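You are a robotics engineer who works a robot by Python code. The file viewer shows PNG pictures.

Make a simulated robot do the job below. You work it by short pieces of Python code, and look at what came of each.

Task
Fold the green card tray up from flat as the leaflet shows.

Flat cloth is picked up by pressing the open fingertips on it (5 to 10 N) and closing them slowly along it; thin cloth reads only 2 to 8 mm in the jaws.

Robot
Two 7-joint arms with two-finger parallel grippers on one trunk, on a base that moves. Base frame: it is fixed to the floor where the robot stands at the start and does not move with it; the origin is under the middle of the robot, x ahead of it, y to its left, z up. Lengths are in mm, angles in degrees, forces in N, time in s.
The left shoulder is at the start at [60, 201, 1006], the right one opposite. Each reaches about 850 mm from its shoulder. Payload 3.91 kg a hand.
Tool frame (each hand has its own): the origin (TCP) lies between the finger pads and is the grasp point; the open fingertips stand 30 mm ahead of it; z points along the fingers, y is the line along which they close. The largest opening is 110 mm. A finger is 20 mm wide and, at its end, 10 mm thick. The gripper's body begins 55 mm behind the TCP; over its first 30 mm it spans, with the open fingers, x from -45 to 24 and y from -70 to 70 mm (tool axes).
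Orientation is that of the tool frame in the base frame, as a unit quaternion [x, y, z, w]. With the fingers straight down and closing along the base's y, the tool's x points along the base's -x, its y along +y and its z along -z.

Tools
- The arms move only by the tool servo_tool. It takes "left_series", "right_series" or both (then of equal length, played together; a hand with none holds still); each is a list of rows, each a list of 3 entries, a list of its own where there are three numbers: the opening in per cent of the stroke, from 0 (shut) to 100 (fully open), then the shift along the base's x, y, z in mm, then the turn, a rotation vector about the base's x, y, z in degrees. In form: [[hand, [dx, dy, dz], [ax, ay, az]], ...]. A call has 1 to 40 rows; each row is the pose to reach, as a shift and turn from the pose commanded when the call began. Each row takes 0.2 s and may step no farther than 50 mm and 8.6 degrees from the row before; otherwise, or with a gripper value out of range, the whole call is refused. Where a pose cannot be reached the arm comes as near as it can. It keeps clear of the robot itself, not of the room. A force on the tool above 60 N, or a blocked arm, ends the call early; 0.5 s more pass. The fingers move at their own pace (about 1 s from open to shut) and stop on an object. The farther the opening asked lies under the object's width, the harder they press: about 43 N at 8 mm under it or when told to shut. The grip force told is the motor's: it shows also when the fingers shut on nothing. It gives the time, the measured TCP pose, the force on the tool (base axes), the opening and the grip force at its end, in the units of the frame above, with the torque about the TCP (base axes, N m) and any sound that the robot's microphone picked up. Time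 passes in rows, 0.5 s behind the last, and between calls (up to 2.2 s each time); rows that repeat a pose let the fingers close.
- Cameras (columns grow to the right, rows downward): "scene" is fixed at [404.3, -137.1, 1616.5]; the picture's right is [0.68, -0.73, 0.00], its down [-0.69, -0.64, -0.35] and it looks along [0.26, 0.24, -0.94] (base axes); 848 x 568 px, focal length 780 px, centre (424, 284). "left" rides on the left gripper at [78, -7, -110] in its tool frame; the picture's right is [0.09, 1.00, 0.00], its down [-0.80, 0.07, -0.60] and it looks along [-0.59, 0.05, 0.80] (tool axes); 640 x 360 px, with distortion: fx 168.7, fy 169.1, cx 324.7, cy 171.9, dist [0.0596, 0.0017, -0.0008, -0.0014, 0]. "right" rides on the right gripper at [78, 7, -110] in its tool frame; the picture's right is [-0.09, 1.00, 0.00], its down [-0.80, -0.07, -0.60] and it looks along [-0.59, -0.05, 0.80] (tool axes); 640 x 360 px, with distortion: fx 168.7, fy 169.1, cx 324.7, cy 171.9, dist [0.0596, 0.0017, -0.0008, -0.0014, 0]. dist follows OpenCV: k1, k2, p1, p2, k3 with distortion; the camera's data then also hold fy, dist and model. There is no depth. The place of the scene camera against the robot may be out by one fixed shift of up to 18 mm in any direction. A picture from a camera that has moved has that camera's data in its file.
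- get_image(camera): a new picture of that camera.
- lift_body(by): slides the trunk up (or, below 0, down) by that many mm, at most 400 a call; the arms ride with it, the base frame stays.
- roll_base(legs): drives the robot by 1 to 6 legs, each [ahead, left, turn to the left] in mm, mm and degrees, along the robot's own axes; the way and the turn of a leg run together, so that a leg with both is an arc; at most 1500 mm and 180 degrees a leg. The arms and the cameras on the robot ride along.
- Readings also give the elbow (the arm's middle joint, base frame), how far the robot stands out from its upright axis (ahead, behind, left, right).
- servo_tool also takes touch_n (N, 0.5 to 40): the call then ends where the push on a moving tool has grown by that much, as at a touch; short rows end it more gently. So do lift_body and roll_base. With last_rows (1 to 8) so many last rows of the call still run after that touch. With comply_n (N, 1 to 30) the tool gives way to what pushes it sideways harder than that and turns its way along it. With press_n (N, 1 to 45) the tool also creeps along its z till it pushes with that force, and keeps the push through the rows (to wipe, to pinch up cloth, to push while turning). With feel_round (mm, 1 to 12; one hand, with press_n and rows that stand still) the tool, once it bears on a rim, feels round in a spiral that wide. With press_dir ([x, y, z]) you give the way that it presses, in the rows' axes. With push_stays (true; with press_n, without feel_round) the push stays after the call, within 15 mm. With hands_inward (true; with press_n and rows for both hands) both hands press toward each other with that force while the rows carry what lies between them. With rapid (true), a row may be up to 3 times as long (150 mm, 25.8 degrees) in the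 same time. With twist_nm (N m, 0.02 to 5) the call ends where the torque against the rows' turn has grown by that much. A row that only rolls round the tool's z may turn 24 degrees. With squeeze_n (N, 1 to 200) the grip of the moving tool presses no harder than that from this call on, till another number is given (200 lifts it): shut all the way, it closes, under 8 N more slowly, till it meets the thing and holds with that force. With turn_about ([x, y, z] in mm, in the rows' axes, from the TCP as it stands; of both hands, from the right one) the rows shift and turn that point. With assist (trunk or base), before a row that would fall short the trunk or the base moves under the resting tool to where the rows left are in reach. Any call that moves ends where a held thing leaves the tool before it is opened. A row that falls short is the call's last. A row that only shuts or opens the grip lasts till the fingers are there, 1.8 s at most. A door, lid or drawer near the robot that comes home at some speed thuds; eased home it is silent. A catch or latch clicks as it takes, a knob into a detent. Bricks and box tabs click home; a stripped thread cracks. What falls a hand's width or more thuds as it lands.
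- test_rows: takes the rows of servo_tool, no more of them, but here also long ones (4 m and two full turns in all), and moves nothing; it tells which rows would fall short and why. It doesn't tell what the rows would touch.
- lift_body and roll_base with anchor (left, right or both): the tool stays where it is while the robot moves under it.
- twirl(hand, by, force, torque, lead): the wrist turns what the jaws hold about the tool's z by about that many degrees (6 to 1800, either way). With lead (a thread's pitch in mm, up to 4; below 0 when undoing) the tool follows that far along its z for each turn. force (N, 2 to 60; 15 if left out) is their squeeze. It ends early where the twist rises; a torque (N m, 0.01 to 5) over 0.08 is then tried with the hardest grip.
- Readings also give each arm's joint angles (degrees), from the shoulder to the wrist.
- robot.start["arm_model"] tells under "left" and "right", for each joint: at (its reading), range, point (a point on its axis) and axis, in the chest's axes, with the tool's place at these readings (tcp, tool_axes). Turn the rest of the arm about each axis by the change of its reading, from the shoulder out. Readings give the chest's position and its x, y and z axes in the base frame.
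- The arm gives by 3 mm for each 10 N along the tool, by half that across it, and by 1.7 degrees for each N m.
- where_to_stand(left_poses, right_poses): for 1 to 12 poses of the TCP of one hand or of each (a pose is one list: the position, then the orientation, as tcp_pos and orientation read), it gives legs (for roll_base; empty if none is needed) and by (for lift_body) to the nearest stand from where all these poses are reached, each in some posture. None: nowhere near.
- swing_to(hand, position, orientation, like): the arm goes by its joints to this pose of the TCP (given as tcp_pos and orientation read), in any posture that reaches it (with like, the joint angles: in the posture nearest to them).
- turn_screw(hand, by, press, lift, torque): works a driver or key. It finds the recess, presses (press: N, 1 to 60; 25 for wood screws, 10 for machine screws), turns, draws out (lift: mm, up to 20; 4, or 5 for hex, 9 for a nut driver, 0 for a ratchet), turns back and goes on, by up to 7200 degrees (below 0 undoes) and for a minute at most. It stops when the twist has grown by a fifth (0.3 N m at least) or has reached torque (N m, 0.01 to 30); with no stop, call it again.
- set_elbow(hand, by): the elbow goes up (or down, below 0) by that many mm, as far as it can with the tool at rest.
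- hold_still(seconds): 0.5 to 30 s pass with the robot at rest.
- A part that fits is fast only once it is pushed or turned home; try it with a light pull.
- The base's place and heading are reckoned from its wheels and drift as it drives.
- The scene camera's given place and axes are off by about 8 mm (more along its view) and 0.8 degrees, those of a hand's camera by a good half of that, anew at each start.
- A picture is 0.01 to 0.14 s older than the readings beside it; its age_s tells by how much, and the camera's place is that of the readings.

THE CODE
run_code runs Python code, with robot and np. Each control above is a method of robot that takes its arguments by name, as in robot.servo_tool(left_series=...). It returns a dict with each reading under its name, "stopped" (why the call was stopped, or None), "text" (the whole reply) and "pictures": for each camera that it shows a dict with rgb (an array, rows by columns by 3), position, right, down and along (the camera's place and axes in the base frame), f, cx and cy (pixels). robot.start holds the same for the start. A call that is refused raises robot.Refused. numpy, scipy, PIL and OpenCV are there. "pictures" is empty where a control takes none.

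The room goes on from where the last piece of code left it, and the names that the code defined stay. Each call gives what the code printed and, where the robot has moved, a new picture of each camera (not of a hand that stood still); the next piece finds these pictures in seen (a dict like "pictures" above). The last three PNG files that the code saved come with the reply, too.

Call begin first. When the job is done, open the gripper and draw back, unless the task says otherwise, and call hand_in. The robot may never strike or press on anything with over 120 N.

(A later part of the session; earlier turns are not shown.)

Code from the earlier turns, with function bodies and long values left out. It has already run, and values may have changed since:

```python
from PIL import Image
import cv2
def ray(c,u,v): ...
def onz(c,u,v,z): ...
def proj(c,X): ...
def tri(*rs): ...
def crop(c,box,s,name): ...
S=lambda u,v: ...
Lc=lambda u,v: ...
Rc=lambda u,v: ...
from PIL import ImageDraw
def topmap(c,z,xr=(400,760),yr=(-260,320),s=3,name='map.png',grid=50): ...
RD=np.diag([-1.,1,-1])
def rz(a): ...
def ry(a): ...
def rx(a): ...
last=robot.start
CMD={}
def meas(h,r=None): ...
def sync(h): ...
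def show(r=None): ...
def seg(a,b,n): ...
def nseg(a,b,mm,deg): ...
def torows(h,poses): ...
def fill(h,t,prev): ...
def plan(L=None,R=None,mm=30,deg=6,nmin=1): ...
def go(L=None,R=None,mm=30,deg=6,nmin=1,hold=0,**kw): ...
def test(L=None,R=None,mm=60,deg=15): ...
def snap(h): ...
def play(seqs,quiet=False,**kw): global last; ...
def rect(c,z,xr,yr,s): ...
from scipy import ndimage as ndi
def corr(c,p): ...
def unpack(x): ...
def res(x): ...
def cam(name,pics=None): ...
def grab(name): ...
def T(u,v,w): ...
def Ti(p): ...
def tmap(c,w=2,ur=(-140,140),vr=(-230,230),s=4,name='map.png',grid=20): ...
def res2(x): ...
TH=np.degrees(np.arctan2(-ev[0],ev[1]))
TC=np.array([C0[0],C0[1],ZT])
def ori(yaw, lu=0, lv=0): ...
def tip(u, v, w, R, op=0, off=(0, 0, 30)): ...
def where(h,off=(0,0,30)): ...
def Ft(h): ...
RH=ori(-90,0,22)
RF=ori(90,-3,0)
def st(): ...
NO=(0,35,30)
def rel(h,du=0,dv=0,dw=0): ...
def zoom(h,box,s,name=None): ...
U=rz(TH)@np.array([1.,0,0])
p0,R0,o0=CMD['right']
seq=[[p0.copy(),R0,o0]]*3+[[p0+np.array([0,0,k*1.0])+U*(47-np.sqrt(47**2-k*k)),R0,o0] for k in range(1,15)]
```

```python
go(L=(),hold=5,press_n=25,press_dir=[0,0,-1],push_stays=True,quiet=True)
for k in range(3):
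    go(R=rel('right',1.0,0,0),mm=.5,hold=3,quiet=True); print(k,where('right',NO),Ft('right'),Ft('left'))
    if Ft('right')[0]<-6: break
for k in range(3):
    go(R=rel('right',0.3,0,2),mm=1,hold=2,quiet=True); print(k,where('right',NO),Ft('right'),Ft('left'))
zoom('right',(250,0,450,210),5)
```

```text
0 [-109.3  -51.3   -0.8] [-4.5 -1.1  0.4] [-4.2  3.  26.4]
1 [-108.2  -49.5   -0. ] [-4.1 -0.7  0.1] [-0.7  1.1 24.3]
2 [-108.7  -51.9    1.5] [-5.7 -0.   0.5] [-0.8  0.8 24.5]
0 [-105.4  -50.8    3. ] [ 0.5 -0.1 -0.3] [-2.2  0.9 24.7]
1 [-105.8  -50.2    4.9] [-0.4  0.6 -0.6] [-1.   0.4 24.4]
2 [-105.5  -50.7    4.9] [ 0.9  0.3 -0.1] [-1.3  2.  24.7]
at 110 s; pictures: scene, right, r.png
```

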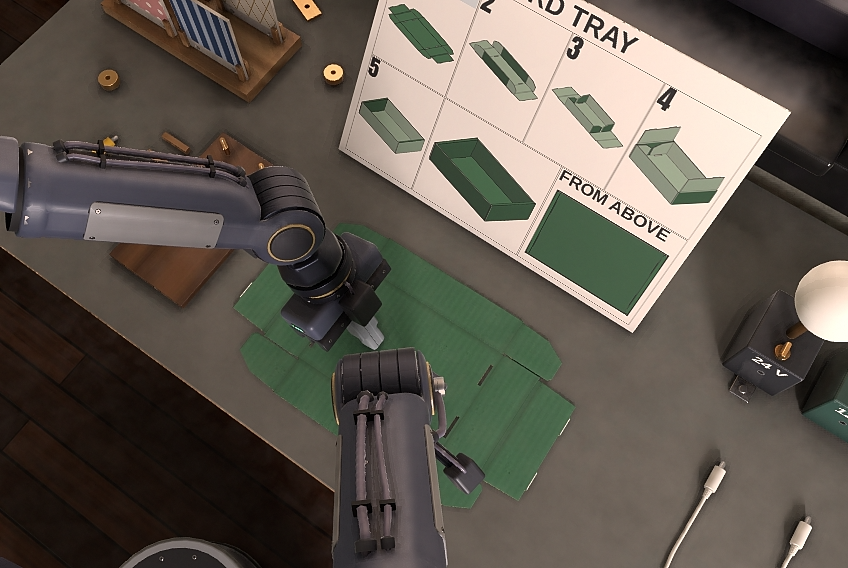

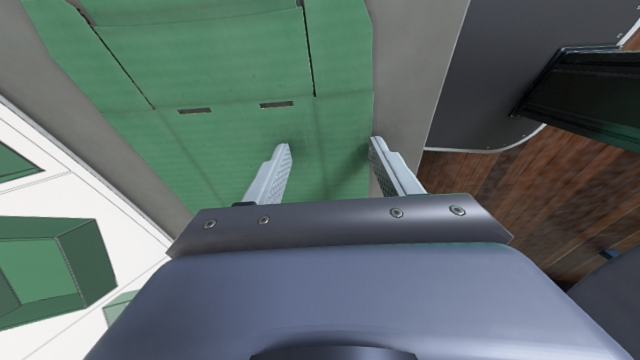

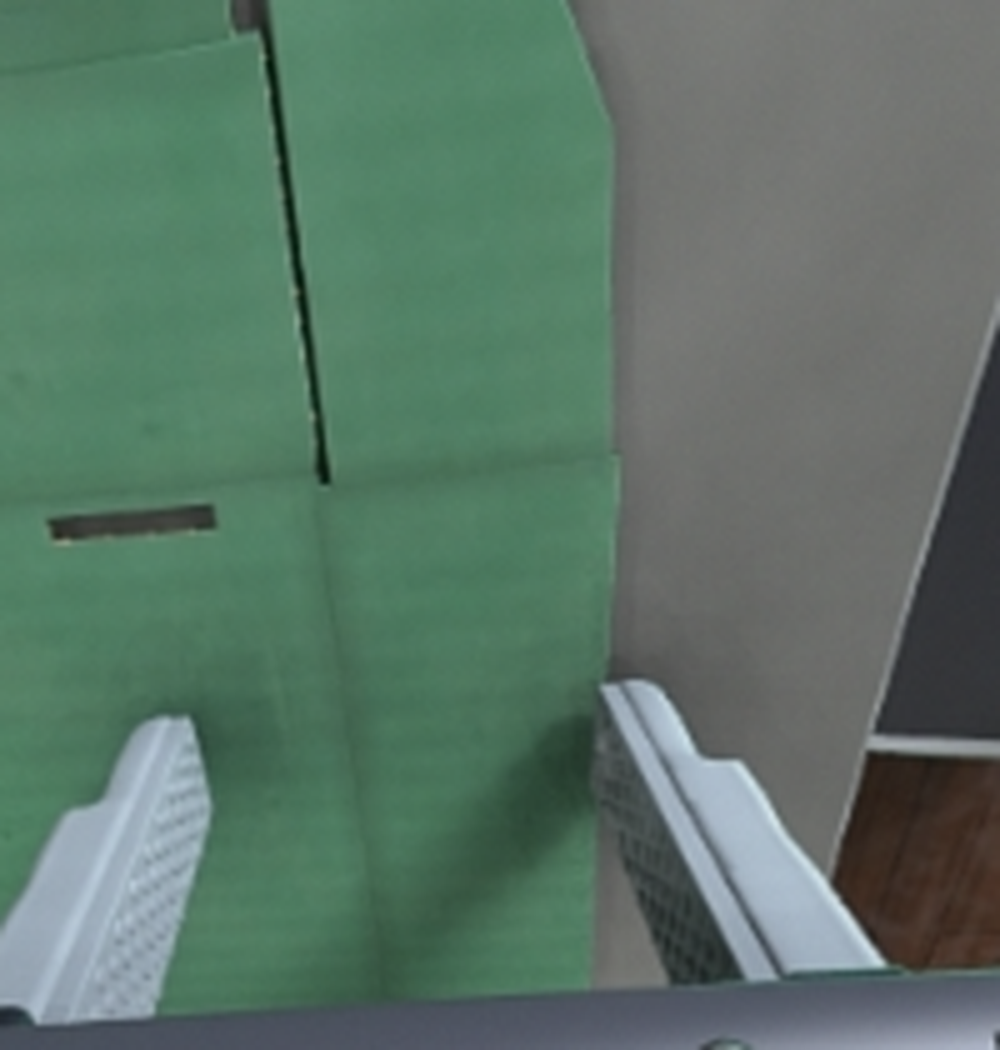

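```python
go(R=rel('right',0,0,40),L=rel('left',0,0,40),mm=10,quiet=True)
PARKR=([470,-300,930],rz(8)@RD,0); PARKL=([470,330,930],rz(8)@RD,0)
go(L=[tip(-30,150,130,RH),PARKL],R=[tip(-100,-170,130,RF,70,NO),PARKR])
TC0=TC.copy(); TH0=TH
SL=np.array([[35.2,92],[-35.2,92],[35.2,-92],[-35.2,-92]])
def findslots(c,win=(22,9),verbose=True,which=range(4)):
    out=[]
    for i in which:
        u0,v0=SL[i]; s=3
        us=np.arange(u0-win[0],u0+win[0],1/s); vs=np.arange(v0-win[1],v0+win[1],1/s); Vv,Uu=np.meshgrid(vs,us)
        uv=proj(c,TC+np.c_[Uu.ravel(),Vv.ravel(),np.full(Uu.size,2.0)]@rz(TH).T).astype(np.float32)
        o=cv2.remap(c['rgb'],uv[:,0].reshape(Uu.shape),uv[:,1].reshape(Uu.shape),cv2.INTER_CUBIC).astype(float)
        g=o[...,1]-(o[...,0]+o[...,2])/2; m=np.median(g); w=np.clip(m*.6-g,0,None)
        lab,n=ndi.label(ndi.binary_dilation(w>0,iterations=2))
        if n==0 or m<8: continue
        j=1+np.argmax(ndi.sum(w,lab,range(1,n+1))); mk=(lab==j)&(w>0)
        ex=np.ptp(Uu[mk]); ey=np.ptp(Vv[mk])
        if not(24<ex<32 and ey<9): 
            if verbose: print('slot',i,'skip',round(ex,1),round(ey,1))
            continue
        uc=(Uu[mk].max()+Uu[mk].min())/2; A=np.polyfit(Uu[mk],Vv[mk],1,w=np.sqrt(w[mk]))
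        out.append((i,uc,np.polyval(A,uc)))
    return out
def setpose(pairs):
    # pairs: (model uv, seen uv in present tray frame)
    global TC,TH
    A=np.array([p[0] for p in pairs],float);B=np.array([p[1] for p in pairs],float)
    a=A-A.mean(0);b=B-B.mean(0); th=np.degrees(np.arctan2((a[:,0]*b[:,1]-a[:,1]*b[:,0]).sum(),(a*b).sum()))
    t=B.mean(0)-rz(th)[:2,:2]@A.mean(0); r=B-(A@rz(th)[:2,:2].T+t)
    TC=T(t[0],t[1],0); TH=TH+th; print('moved',t,round(th,2),'res',np.abs(r).max().round(1),'-> TC',TC,'TH',round(TH,2))
def locate(c=None,**k):
    f=findslots(c or grab('scene'),**k); print(np.array(f).tolist() and [(i,round(u,1),round(v,1)) for i,u,v in f])
    if len(f)>=2: setpose([(SL[i],(u,v)) for i,u,v in f])
c=grab('scene'); locate(c)
tmap(c,w=0,ur=(-220,200),vr=(-330,300),s=2.5)
```

```text
!! off left [ -0.7   0.  -11.8] 0.4 F 1.307669683062202
t 111.5 stopped: None
  left [567.5  82.9 821.5] F [ 1.1 -0.5  0.5] M [-0.02, -0.01, 0.02] open 0.0 gf 33.0 J [ 12.  56.  28.  80. -29.  48. -59.]
  right [510.2 -21.5 837.8] F [ 0.8 -0.9  0.6] M [0.01, 0.03, 0.04] open 70.0 gf 0.1 J [-14.  53.  12.  86. -38.  53. -50.]
  > left joints allow a turn about the tool's z of: [130.0, -280.0]
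  > right joints allow a turn about the tool's z of: [290.0, -140.0]
t 116.5 stopped: None
  left [471.4 329.1 930.3] F [-0.9 -0.8  0.4] M [0.06, -0.01, 0.0] open 0.0 gf 32.7 J [ 14.  24.   5.  93. -25.  62.  10.]
  right [ 469.3 -299.9  929.9] F [0.4 0.3 0.1] M [0.01, 0.02, 0.01] open 0.0 gf 33.2 J [  2.  24.  -6.  95. -21.  59.  -5.]
  > left joints allow a turn about the tool's z of: [200.0, -230.0]
  > right joints allow a turn about the tool's z of: [240.0, -180.0]
[(0, np.float64(35.9), np.float64(92.8)), (1, np.float64(-34.9), np.float64(91.8)), (2, np.float64(38.5), np.float64(-91.2)), (3, np.float64(-32.4), np.float64(-92.2))]
moved [1.8 0.3] 0.81 res 0.3 -> TC [577.   38.4 760.5] TH 8.48
at 117 s; pictures: scene, right, left, map.png
```

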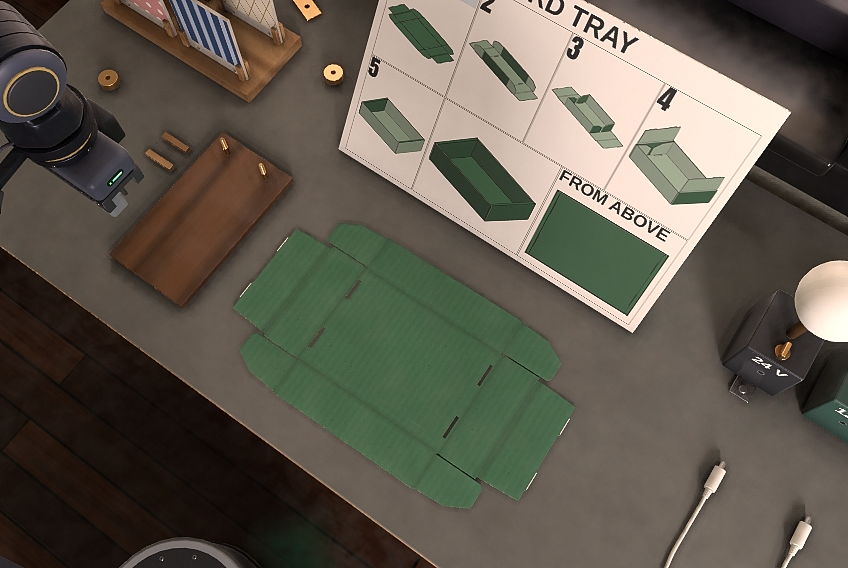

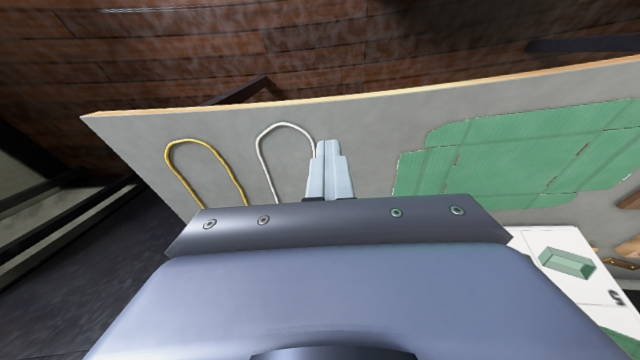

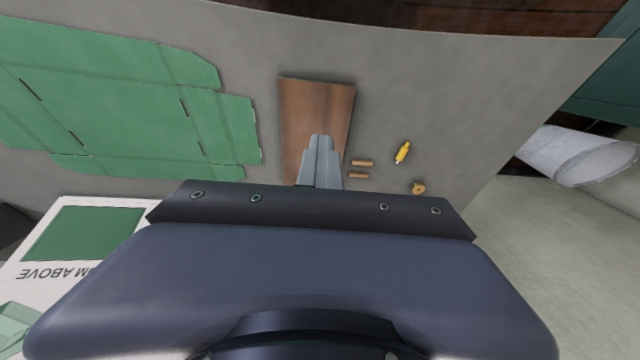

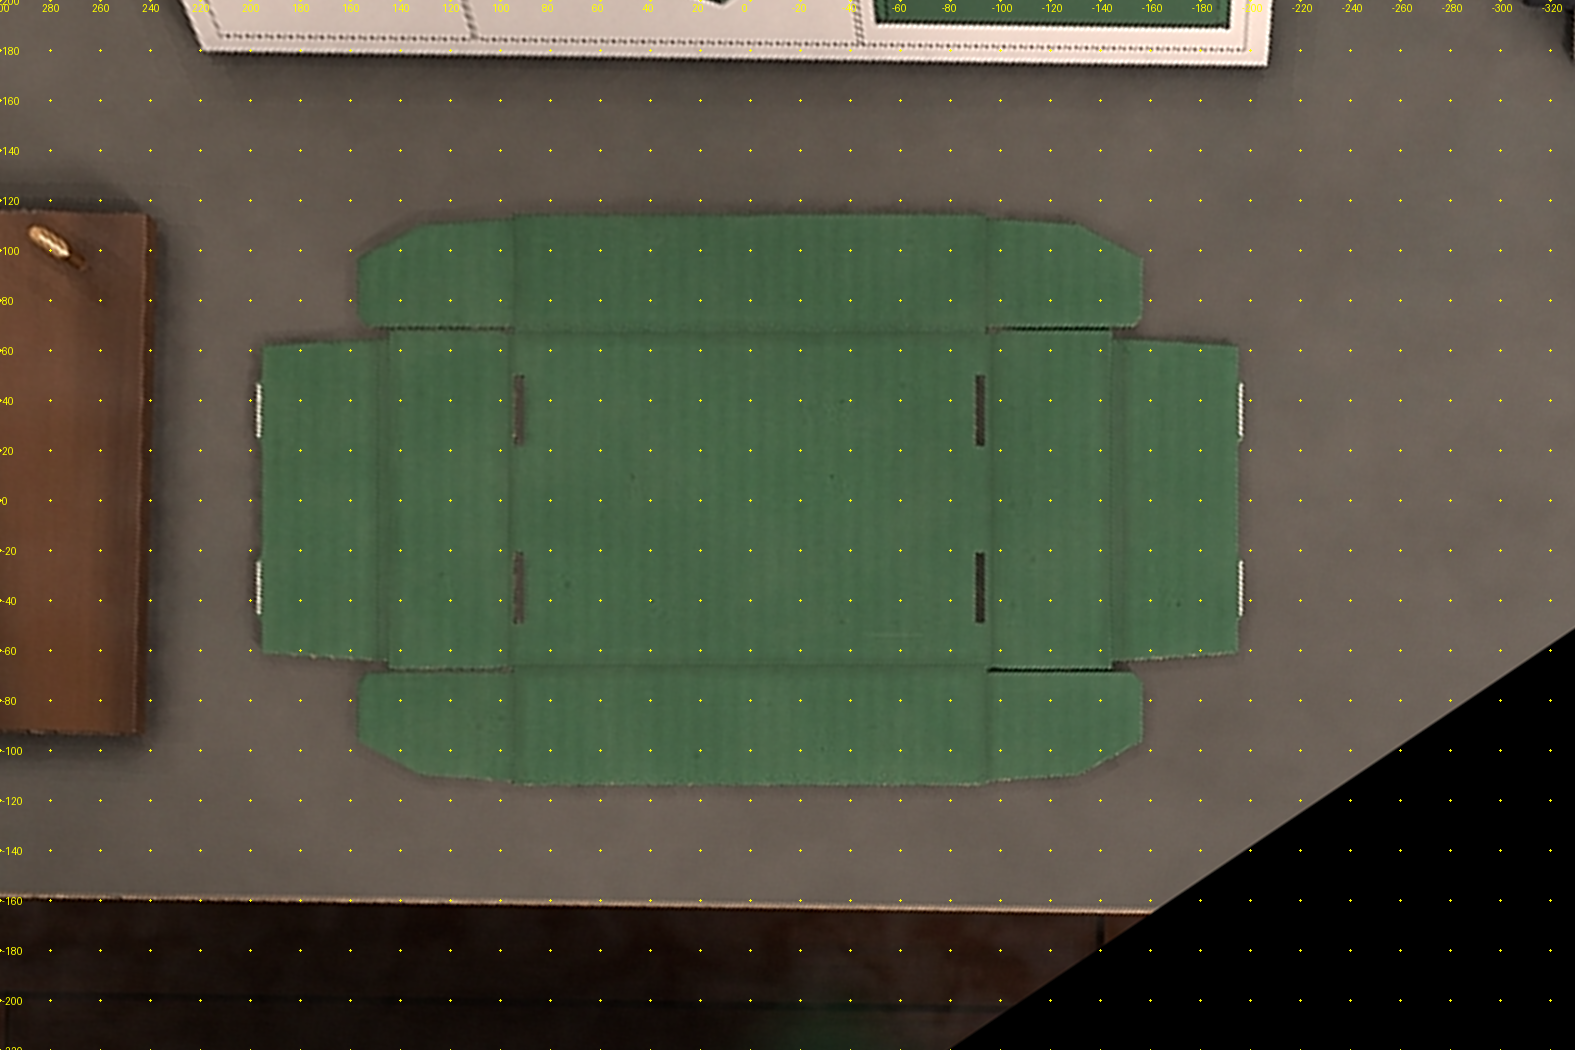

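```python
def B(a,b,w=0): return TC0+rz(TH0)@np.array([a,b,w],float)   # table frame
def Bi(p): return rz(TH0).T@(np.array(p,float)-TC0)
def orib(yaw,la=0,lb=0): return rz(TH0)@rx(-lb)@ry(la)@rz(yaw)@RD
def tipb(a,b,w,R,op=0,off=(0,0,30)): return (B(a,b,w)-R@np.array(off,float),R,op/1.1)
def whereb(h,off=(0,0,30)):
    p,R=meas(h); return Bi(p+R@np.array(off,float))
def Fb(h): return rz(TH0).T@np.array(last[h+'_ft_force'])
def relb(h,da=0,db=0,dw=0): return (CMD[h][0]+rz(TH0)@np.array([da,db,dw],float),)
UP=(-10,0,30)
RH=orib(0,25,0); RF=orib(0,-30,0)
test(L=[tipb(10,100,120,RH,80,UP),tipb(20,0,3,RH,80,UP),tipb(-62,-20,3,RH,80,UP)],R=[None,None,None])
test(L=[tipb(-62,100,120,RH,80,UP),tipb(-62,-20,3,RH,80,UP)],R=[tipb(-210,-150,100,RF,0,UP),tipb(-215,-20,30,RF,0,UP),tipb(-210,-20,-22,RF,0,UP),tipb(-180,-20,-20,RF,0,UP),tipb(-160,-20,30,RF,0,UP),tipb(-120,-20,22,RF,0,UP)])
```

```text
every row is in reach
every row is in reach
at 117 s; pictures: scene
```

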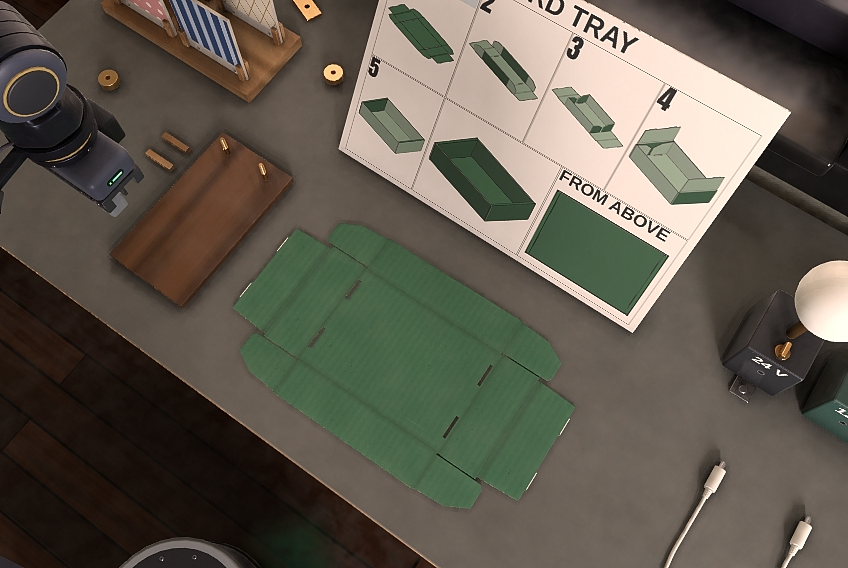

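```python
def down_touch(h,depth=12,n=2.5):
    kw={'L' if h=='left' else 'R':(CMD[h][0]+np.array([0,0,-depth]),)}
    r=go(**kw,mm=1,touch_n=n,quiet=True); return r
def press(h,n,rows=6):
    kw={'L' if h=='left' else 'R':()}
    go(**kw,hold=rows,press_n=n,press_dir=[0,0,-1],push_stays=True,quiet=True); print(h,'press',Fb(h))
_show=show
def show(r=None,full=False):
    r=r or last
    if full: return _show(r)
    if r['stopped']: print('  stopped:',r['stopped'][:70])
    for l in r['text'].split('\n'):
        if not l.startswith(('left','right','t:','trunk','robot x','stands','chest','stopped in')): print('  >',l)
def J(): print('JL',np.array(last['left_joint angles']).round(),'JR',np.array(last['right_joint angles']).round())
RH=ori(0,22,0)
go(L=[tip(-20,100,100,ori(0,10,0),80,UP),tip(15,0,25,RH,80,UP)],quiet=True)
go(L=tip(15,0,7,RH,80,UP),mm=8,quiet=True)
down_touch('left'); print(where('left',UP))
press('left',10); print(last['left_moment'])
p_start=meas('left')
tgt=B(-80+15,-20,0); d=tgt-T(15,0,0); d[2]=0
go(L=(CMD['left'][0]+d,rz(TH0-TH)@CMD['left'][1]),mm=6,press_n=10,press_dir=[0,0,-1],push_stays=True); print(Fb('left'),whereb('left',UP)); J()
```

```text
stopped: stopped in row 8 (left hand): the force on the tool changed by as much
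[15.8  0.7  1.4]
left press [-0.6  0.1 10. ]
[0.07, -0.01, -0.01]
[ 4.2  0.4 10.4] [-62.  -18.9   1.2]
JL [-12.  70.  10.  61. -18.  77.  37.] JR [  2.  24.  -6.  96. -21.  59.  -5.]
at 129 s; pictures: scene, left
```

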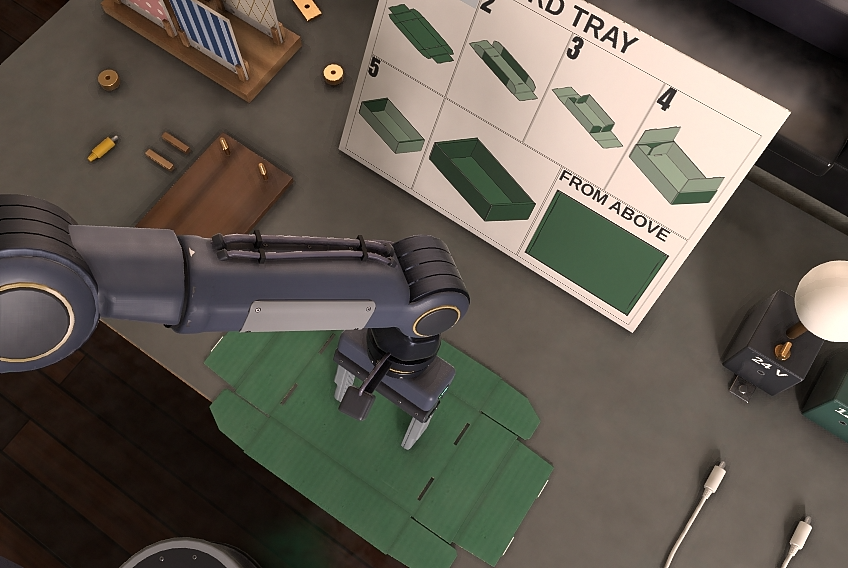

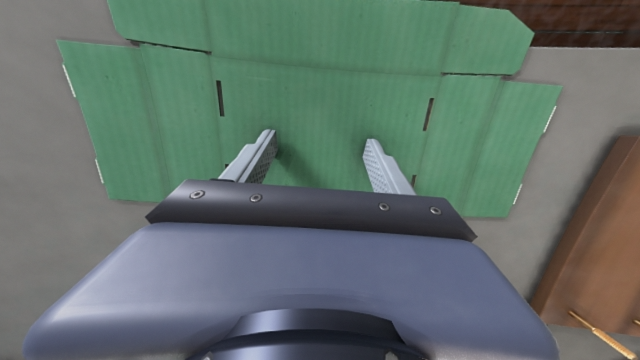

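```python
TC=B(-77,-19,0); TH=TH0
c=grab('scene'); locate(c); locate(c); print(Bi(TC))
press('left',18)
RF=ori(0,-30,0)
go(R=[tip(-135,-150,100,RF,0,UP),tip(-140,0,30,RF,0,UP)],quiet=True)
go(R=tip(-125,0,-22,RF,0,UP),mm=8,hold=3); print(where('right',UP),Ft('right')); J()
```

```text
[(0, np.float64(43.2), np.float64(96.6)), (1, np.float64(-27.7), np.float64(95.8)), (2, np.float64(44.2), np.float64(-87.4)), (3, np.float64(-26.4), np.float64(-88.3))]
moved [8.3 4.2] 0.41 res 0.3 -> TC [509.2  14.  760.5] TH 8.08
[(0, np.float64(35.7), np.float64(92.1)), (1, np.float64(-35.4), np.float64(91.8)), (2, np.float64(36.5), np.float64(-91.8)), (3, np.float64(-34.2), np.float64(-92.2))]
moved [0.7 0. ] 0.31 res 0.3 -> TC [509.9  14.1 760.5] TH 8.39
[-68.  -14.8   0. ]
left press [ 3.6  4.7 18.1]
[-125.7    0.8  -21.7] [0.4 0.6 0.5]
JL [-12.  70.  10.  60. -18.  77.  37.] JR [ -38.   57.   -2.  130. -128.   36.  154.]
at 135 s; pictures: scene, right
```

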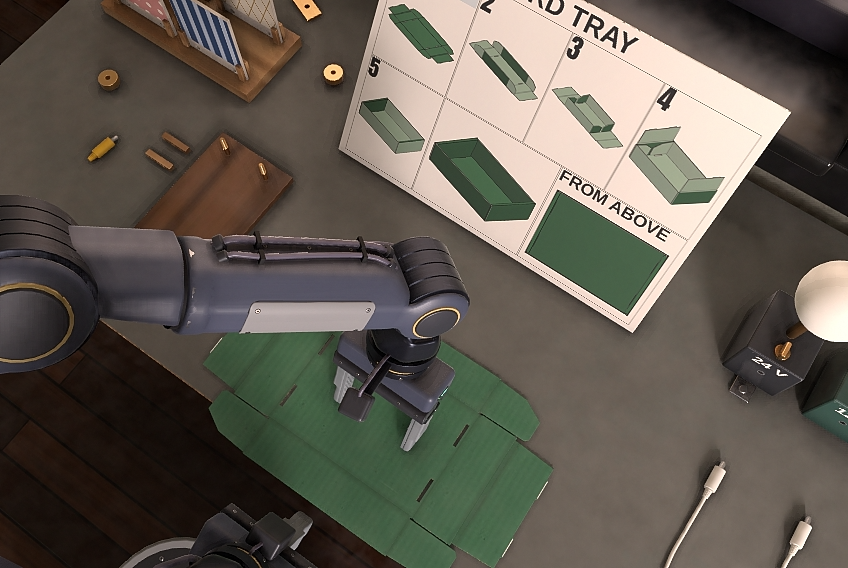

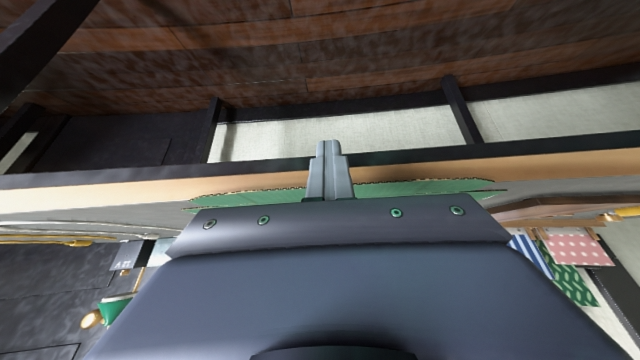

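```python
def wallpt(th,t=30,L=47,H=-66.5,d0=19,r=33):
    a=np.radians(th); tt=np.radians(t); thp=90-t
    if th<=thp:
        d=d0+(L-r-d0)*th/thp
        return np.array([H-L*np.cos(a)+d*np.sin(tt), L*np.sin(a)-d*np.cos(tt)])
    return np.array([H-r*np.cos(a)-1.0*np.sin(a), 1+r*np.sin(a)-1.0*np.cos(a)])
def wp(th,R,v=0,**k):
    q=wallpt(th,**k); return tip(q[0],v,q[1],R,0,UP)
go(R=tip(-106,0,-19,RF,0,UP),mm=3,hold=3,quiet=True); print(where('right',UP),Ft('right'))
for th in (0,10,20,30,40):
    go(R=wp(th,RF),mm=2,hold=3,quiet=True); print(th,where('right',UP),Ft('right'),Ft('left'))
    if np.linalg.norm(Ft('right'))>12: break
```

```text
[-105.9    1.   -17.3] [-0.3  0.8 -0.4]
0 [-103.7   -0.6  -15.8] [-0.2 -0.6 -0.1] [ 3.2  1.1 18.1]
10 [-105.1   -0.1   -6.3] [-2.  -1.  -0.9] [ 2.7  1.3 17.5]
20 [-103.4   -0.8    1.8] [-3.3  1.  -1.1] [ 3.7  1.3 17. ]
30 [-100.4   -0.9    9.8] [-1.4  1.8 -2.1] [ 2.6  1.3 18.2]
40 [-96.1  -0.3  17.8] [-2.   1.1 -2.1] [ 2.2  0.9 18.2]
at 145 s; pictures: scene, right
```

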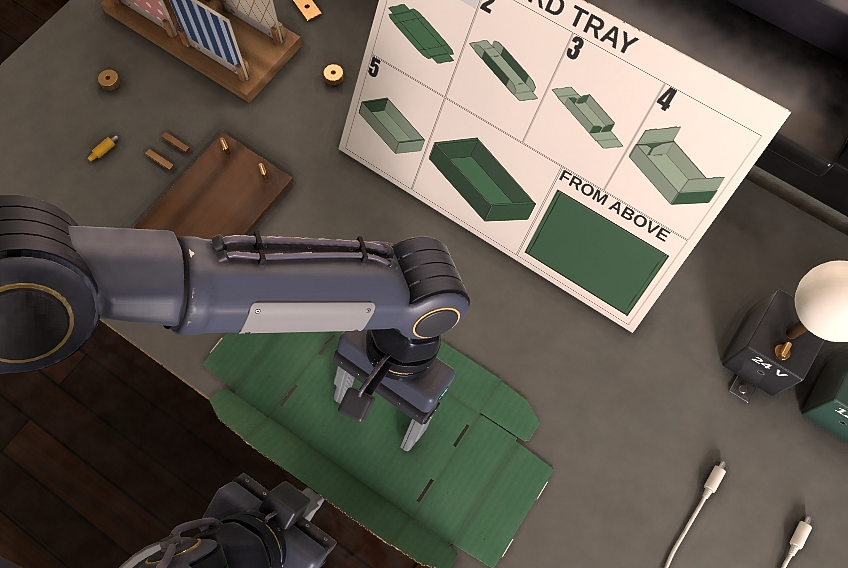

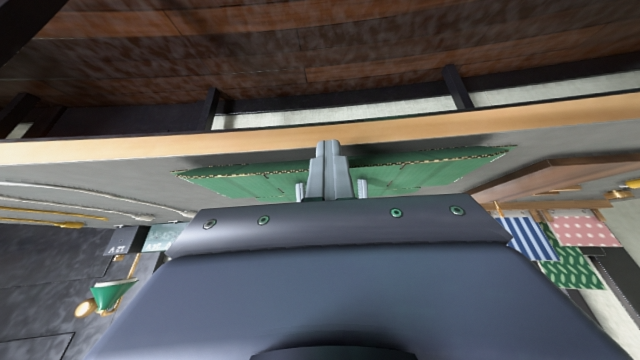

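```python
for th in (50,60,75,90,100,110):
    go(R=wp(th,RF),mm=2,hold=3,quiet=True); print(th,where('right',UP),Ft('right'),Ft('left'))
    if np.linalg.norm(Ft('right'))>12: break
c110=grab('left')
go(R=[wp(90,RF),wp(75,RF),wp(60,RF),tip(-125,0,25,RF,0,UP)],mm=3,hold=3,quiet=True)
AN=dict(wn=0,wf=0,enl=0,enr=0,efl=0,efr=0,el=0,er=0,rl=0,rr=0,fl=0,fr=0)
def model(A):
    Z=1.6; polys={}
    polys['floor']=np.array([[-66.5,-96,Z],[66.5,-96,Z],[66.5,96,Z],[-66.5,96,Z]])
    for i,(u,v) in enumerate(SL): polys['s%d'%i]=np.array([[u-14,v-1.8,Z],[u+14,v-1.8,Z],[u+14,v+1.8,Z],[u-14,v+1.8,Z]])
    for su,n in((-1,'n'),(1,'f')):
        a=np.radians(A['w'+n]); e=np.array([su*np.cos(a),0,np.sin(a)]); nn=np.array([-su*np.sin(a),0,np.cos(a)]); h=np.array([su*66.5,0,Z]); vv=np.array([0,1.,0])
        polys['w'+n]=np.array([h-94*vv,h+94*vv,h+94*vv+47*e,h-94*vv+47*e])
        for sv,m in((1,'l'),(-1,'r')):
            b=np.radians(A['e'+n+m]); g=sv*vv*np.cos(b)+nn*np.sin(b); o=h+sv*94*vv
            polys['e'+n+m]=np.array([o+e*s_+g*t_ for s_,t_ in[(2.5,0),(2.5,58),(7,62),(29.5,62),(43.5,37),(45.5,0)]])
    for sv,m in((1,'l'),(-1,'r')):
        uu=np.array([1.,0,0]); o=np.array([0,sv*96,Z]); a=0
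        for k,Ln,w0,w1 in(('e',48,67,67),('r',5,64,64),('f',45.5,64,61)):
            a+=np.radians(A[k+m]); e=np.array([0,sv*np.cos(a),np.sin(a)])
            polys[k+m]=np.array([o-w0*uu,o+w0*uu,o+Ln*e+w1*uu,o+Ln*e-w1*uu]); o=o+Ln*e
        for su in(-1,1): polys['t%s%d'%(m,su)]=np.array([o+su*24*uu,o+su*46*uu,o+su*46*uu+2*e,o+su*24*uu+2*e])
    return polys
def overlay(c,A=None,box=None,s=4,name='ov.png',only=None,col=(255,255,0)):
    polys=model({**AN,**(A or {})}); Wd=lambda q:TC+q@rz(TH).T
    if box is None:
        if 'dist' in c: box=(0,0,640,220)
        else:
            q=proj(c,Wd(np.vstack(list(polys.values())))); box=(int(q[:,0].min()-15),int(q[:,1].min()-15),int(q[:,0].max()+15),int(q[:,1].max()+15))
    I=Image.fromarray(c['rgb']).crop(box); I=I.resize((int(I.width*s),int(I.height*s)),Image.LANCZOS); d=ImageDraw.Draw(I)
    for k,pl in polys.items():
        if only is not None and k not in only: continue
        for a,b in zip(pl,np.roll(pl,-1,0)):
            n=max(2,int(np.linalg.norm(a-b)/3)); q=Wd(np.linspace(a,b,n))
            q=q[((q-c['position'])@c['along'])>0.35*np.linalg.norm(q-c['position'],axis=1)]
            if len(q)==0: continue
            for x,y in (proj(c,q)+.5-box[:2])*s: d.ellipse((x-1,y-1,x+1,y+1),fill=col)
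    if name: I.save(name)
    return I
overlay(c110,dict(wn=110),s=3,name='a.png')
overlay(grab('left'),dict(wn=75),s=3,name='b.png')
overlay(grab('scene'),dict(wn=75),s=4,name='c.png')
```

```text
50 [-89.   -1.6  23.2] [-2.1 -0.6 -1.2] [ 3.1  2.1 17.7]
60 [-83.2   0.5  28.7] [-1.9 -0.  -1.4] [ 2.3  1.  19.1]
75 [-79.3  -1.1  32.7] [-2.7 -0.3 -1.6] [ 3.3  2.2 18.2]
90 [-67.6  -1.2  33.9] [-2.4  0.4 -1.2] [ 2.2  1.7 17.4]
100 [-63.7  -0.3  34.5] [-2.7  0.1  1. ] [ 3.   1.4 18.8]
110 [-58.    0.4  32.5] [-4.  -0.1  1.3] [ 2.9  1.3 17.5]
at 160 s; pictures: scene, right, a.png, b.png, c.png
```

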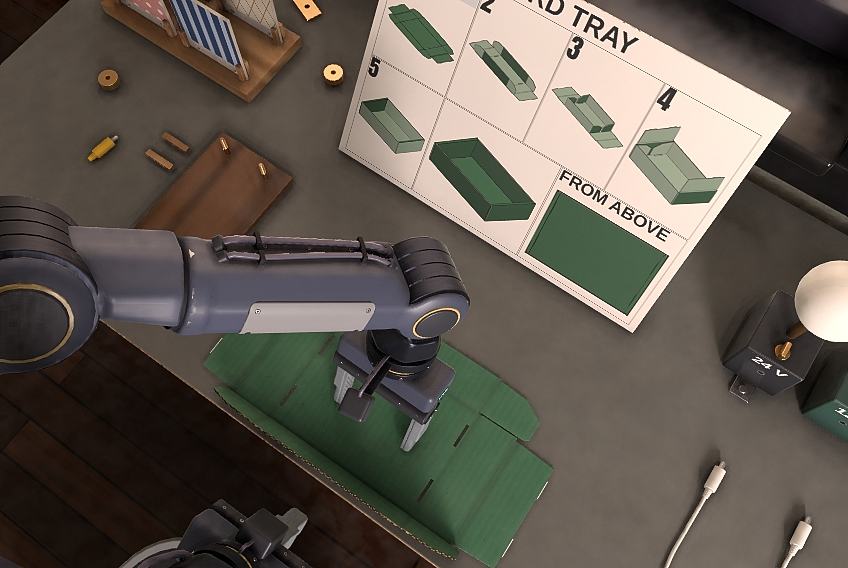

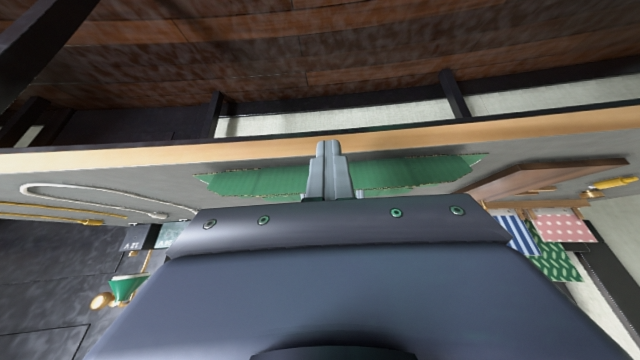

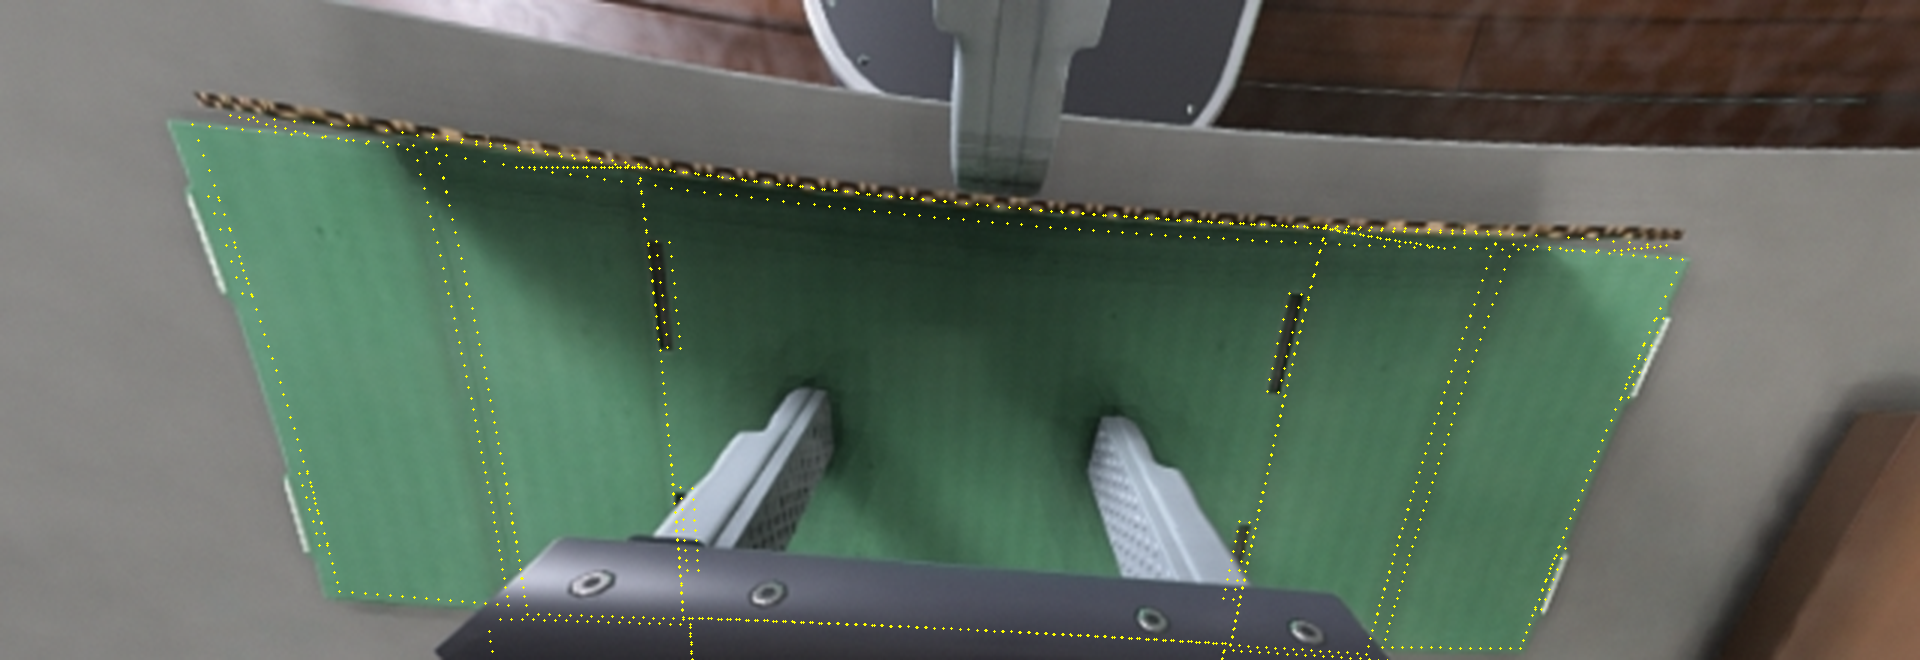

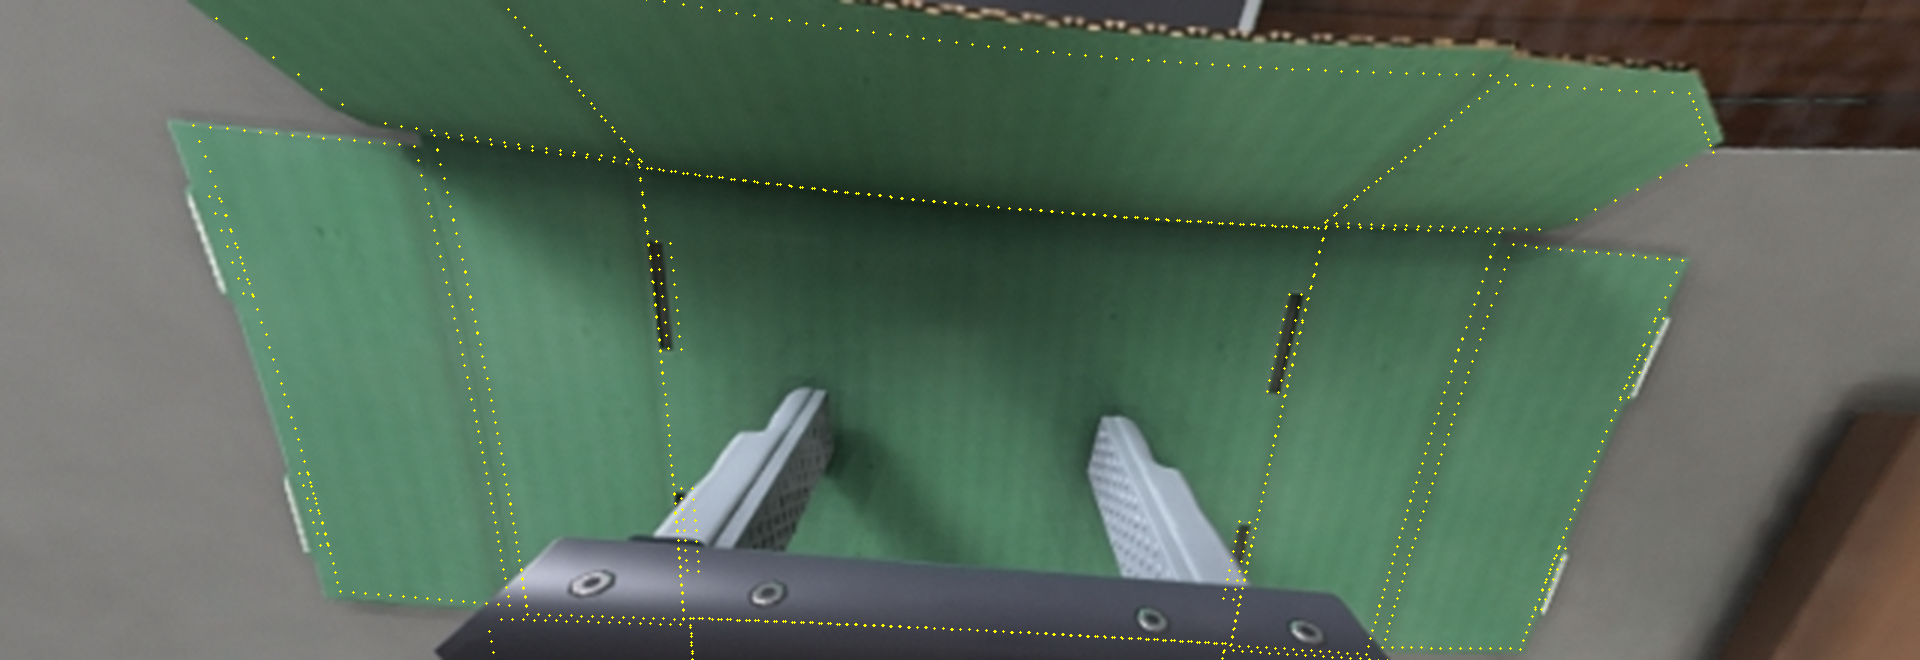

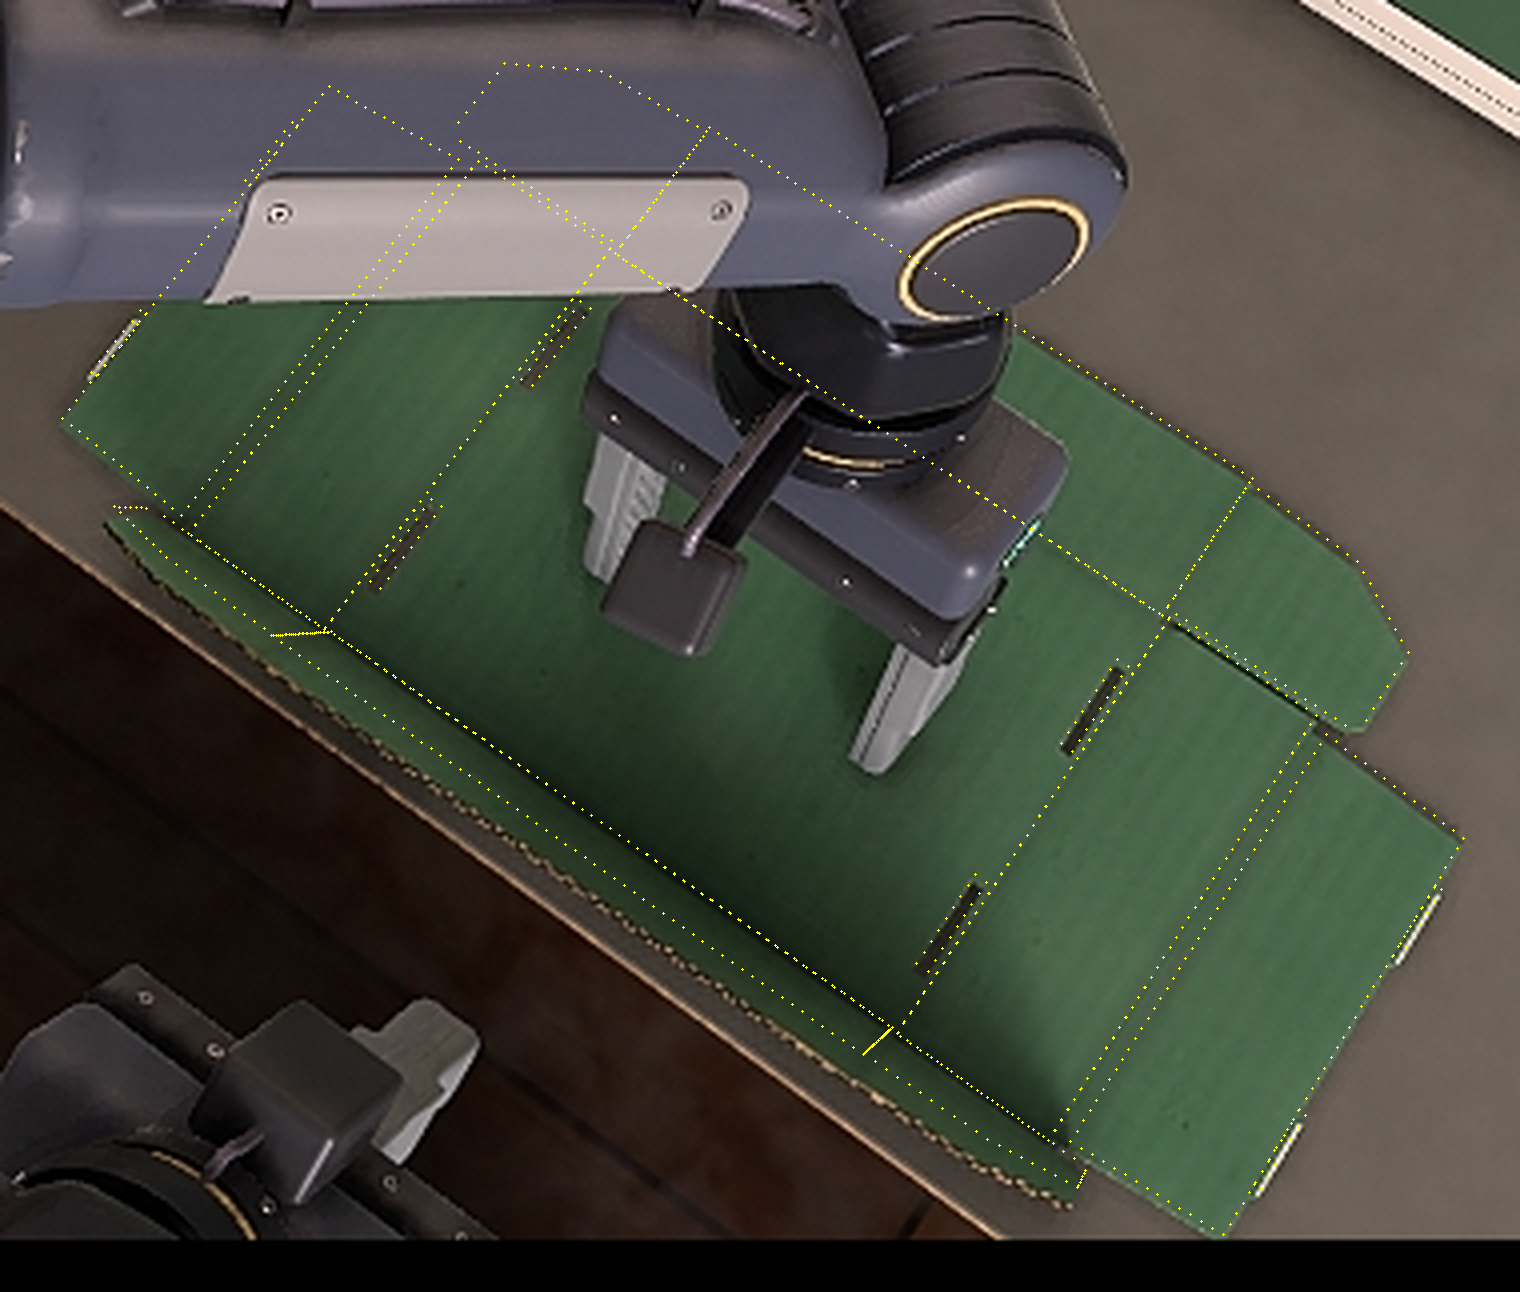

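```python
def samp(c,Q):
    uv=proj(c,TC+np.array(Q)@rz(TH).T).astype(np.float32)
    return cv2.remap(c['rgb'].astype(np.float32),uv[None,:,0],uv[None,:,1],cv2.INTER_LINEAR,borderValue=(0,0,0))[0]
def wallang(c,n,rng=(40,150),vs=(-85,85)):
    su=-1 if n=='n' else 1; best=[]
    for th in np.arange(*rng,0.5):
        a=np.radians(th); v=np.linspace(*vs,300)
        Q=np.c_[np.full(300,su*(66.5+47*np.cos(a))),v,np.full(300,1+47*np.sin(a))]
        p=samp(c,Q); best.append((np.abs(np.diff(p[:,0])).mean()*(1 if (p[:,0]-p[:,1]).mean()>-12 else .3),th))
    best.sort(reverse=True); return best[0][1],round(float(best[0][0]),1)
print(wallang(c110,'n'),wallang(grab('left'),'n'),wallang(grab('scene'),'n'))
go(R=[wp(60,RF),wp(75,RF),wp(90,RF),wp(105,RF),wp(120,RF),wp(130,RF)],mm=3,hold=4,quiet=True); print(where('right',UP),Ft('right'),wallang(grab('left'),'n'))
go(R=[wp(115,RF),wp(100,RF),wp(90,RF),wp(75,RF),tip(-125,0,25,RF,0,UP)],mm=3,hold=3,quiet=True)
print(wallang(grab('left'),'n'),wallang(grab('scene'),'n'))
robot.hold_still(seconds=10)
print(wallang(grab('left'),'n'),wallang(grab('scene'),'n'))
```

```text
(np.float64(105.0), 16.3) (np.float64(67.0), 12.8) (np.float64(65.5), 16.3)
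[-46.8  -1.6  28.2] [-2.6  0.4  2.7] (np.float64(127.5), 8.9)
(np.float64(84.5), 23.4) (np.float64(82.5), 17.8)
(np.float64(84.5), 21.8) (np.float64(82.5), 17.5)
at 183 s; pictures: scene
```

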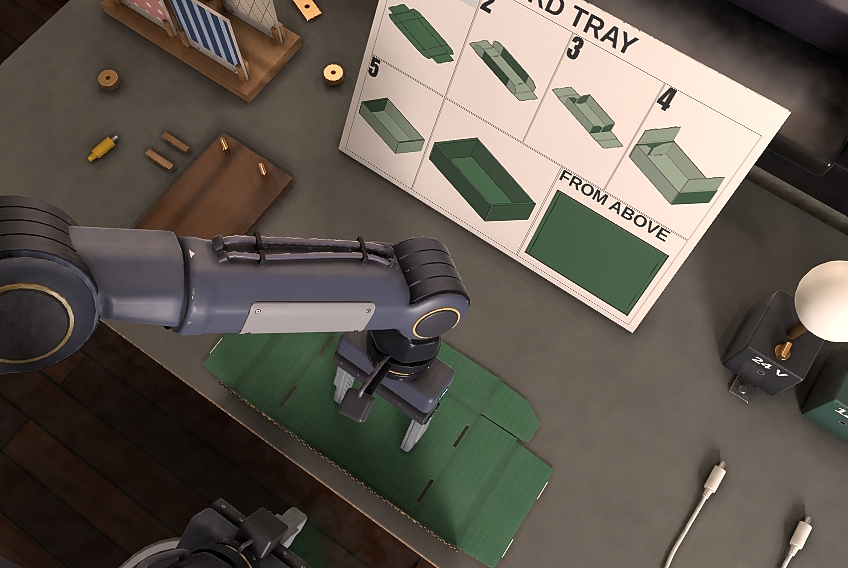

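```python
def overfold(top,RF,v=0):
    go(R=[wp(t,RF,v) for t in (75,90,105,120,top)],mm=3,hold=4,quiet=True); print(where('right',UP),Ft('right'),wallang(grab('left'),'n'))
    go(R=[wp(115,RF,v),wp(100,RF,v),wp(90,RF,v),wp(75,RF,v),tip(-125,v,25,RF,0,UP)],mm=4,hold=3,quiet=True)
    print(wallang(grab('left'),'n'),wallang(grab('scene'),'n'))
overfold(136,RF)
```

```text
[-45.   -0.5  25.8] [-2.7 -0.6  1.7] (np.float64(132.5), 8.8)
(np.float64(93.0), 18.3) (np.float64(91.0), 14.8)
at 196 s; pictures: scene
```

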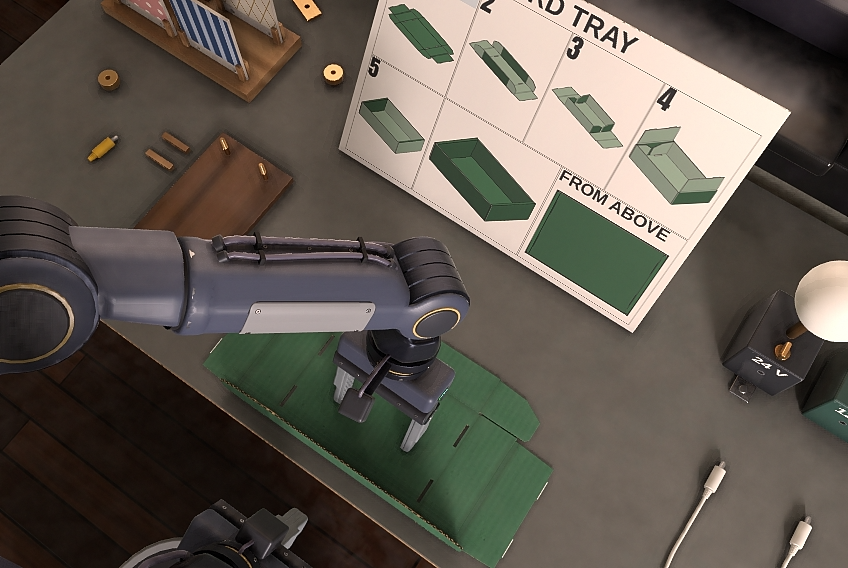

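```python
def lift(h,d=40):
    kw={'L' if h=='left' else 'R':(CMD[h][0]+np.array([0,0,d]),)}
    import io,contextlib
    with contextlib.redirect_stdout(io.StringIO()): go(**kw,mm=10,hold=1,quiet=True)
    sync(h)
RPARK2=tipb(-170,-300,130,orib(0,-15,0),0,UP)
go(R=[tip(-150,0,90,RF,0,UP),RPARK2],quiet=True)
lift('left',75)
c=grab('scene'); locate(c)
RG=ori(-90)
go(L=[tip(-30,0,90,ori(-45,8),50),tip(-66,0,70,RG,30)],quiet=True)
go(L=tip(-66,0,52,RG,30),mm=8,hold=2,quiet=True); J()
AN['wn']=92
overlay(grab('left'),s=3,name='a.png')
g=tip(-66,0,18,RG,30)
test(L=[g]+[(TC+rz(a)@(g[0]-TC),rz(a)@RG,0) for a in (45,90,135,180)])
```

```text
[(1, np.float64(-38.4), np.float64(91.6)), (2, np.float64(32.5), np.float64(-92.6)), (3, np.float64(-38.9), np.float64(-92.6))]
moved [-3.2 -0.5] -0.01 res 0.5 -> TC [506.8  13.1 760.5] TH 8.38
JL [-11.  51.  23.  97. -45.  55. -20.] JR [  4.  13.  -4. 116. -25.  35.  -1.]
every row is in reach
at 207 s; pictures: scene, right, left, a.png
```

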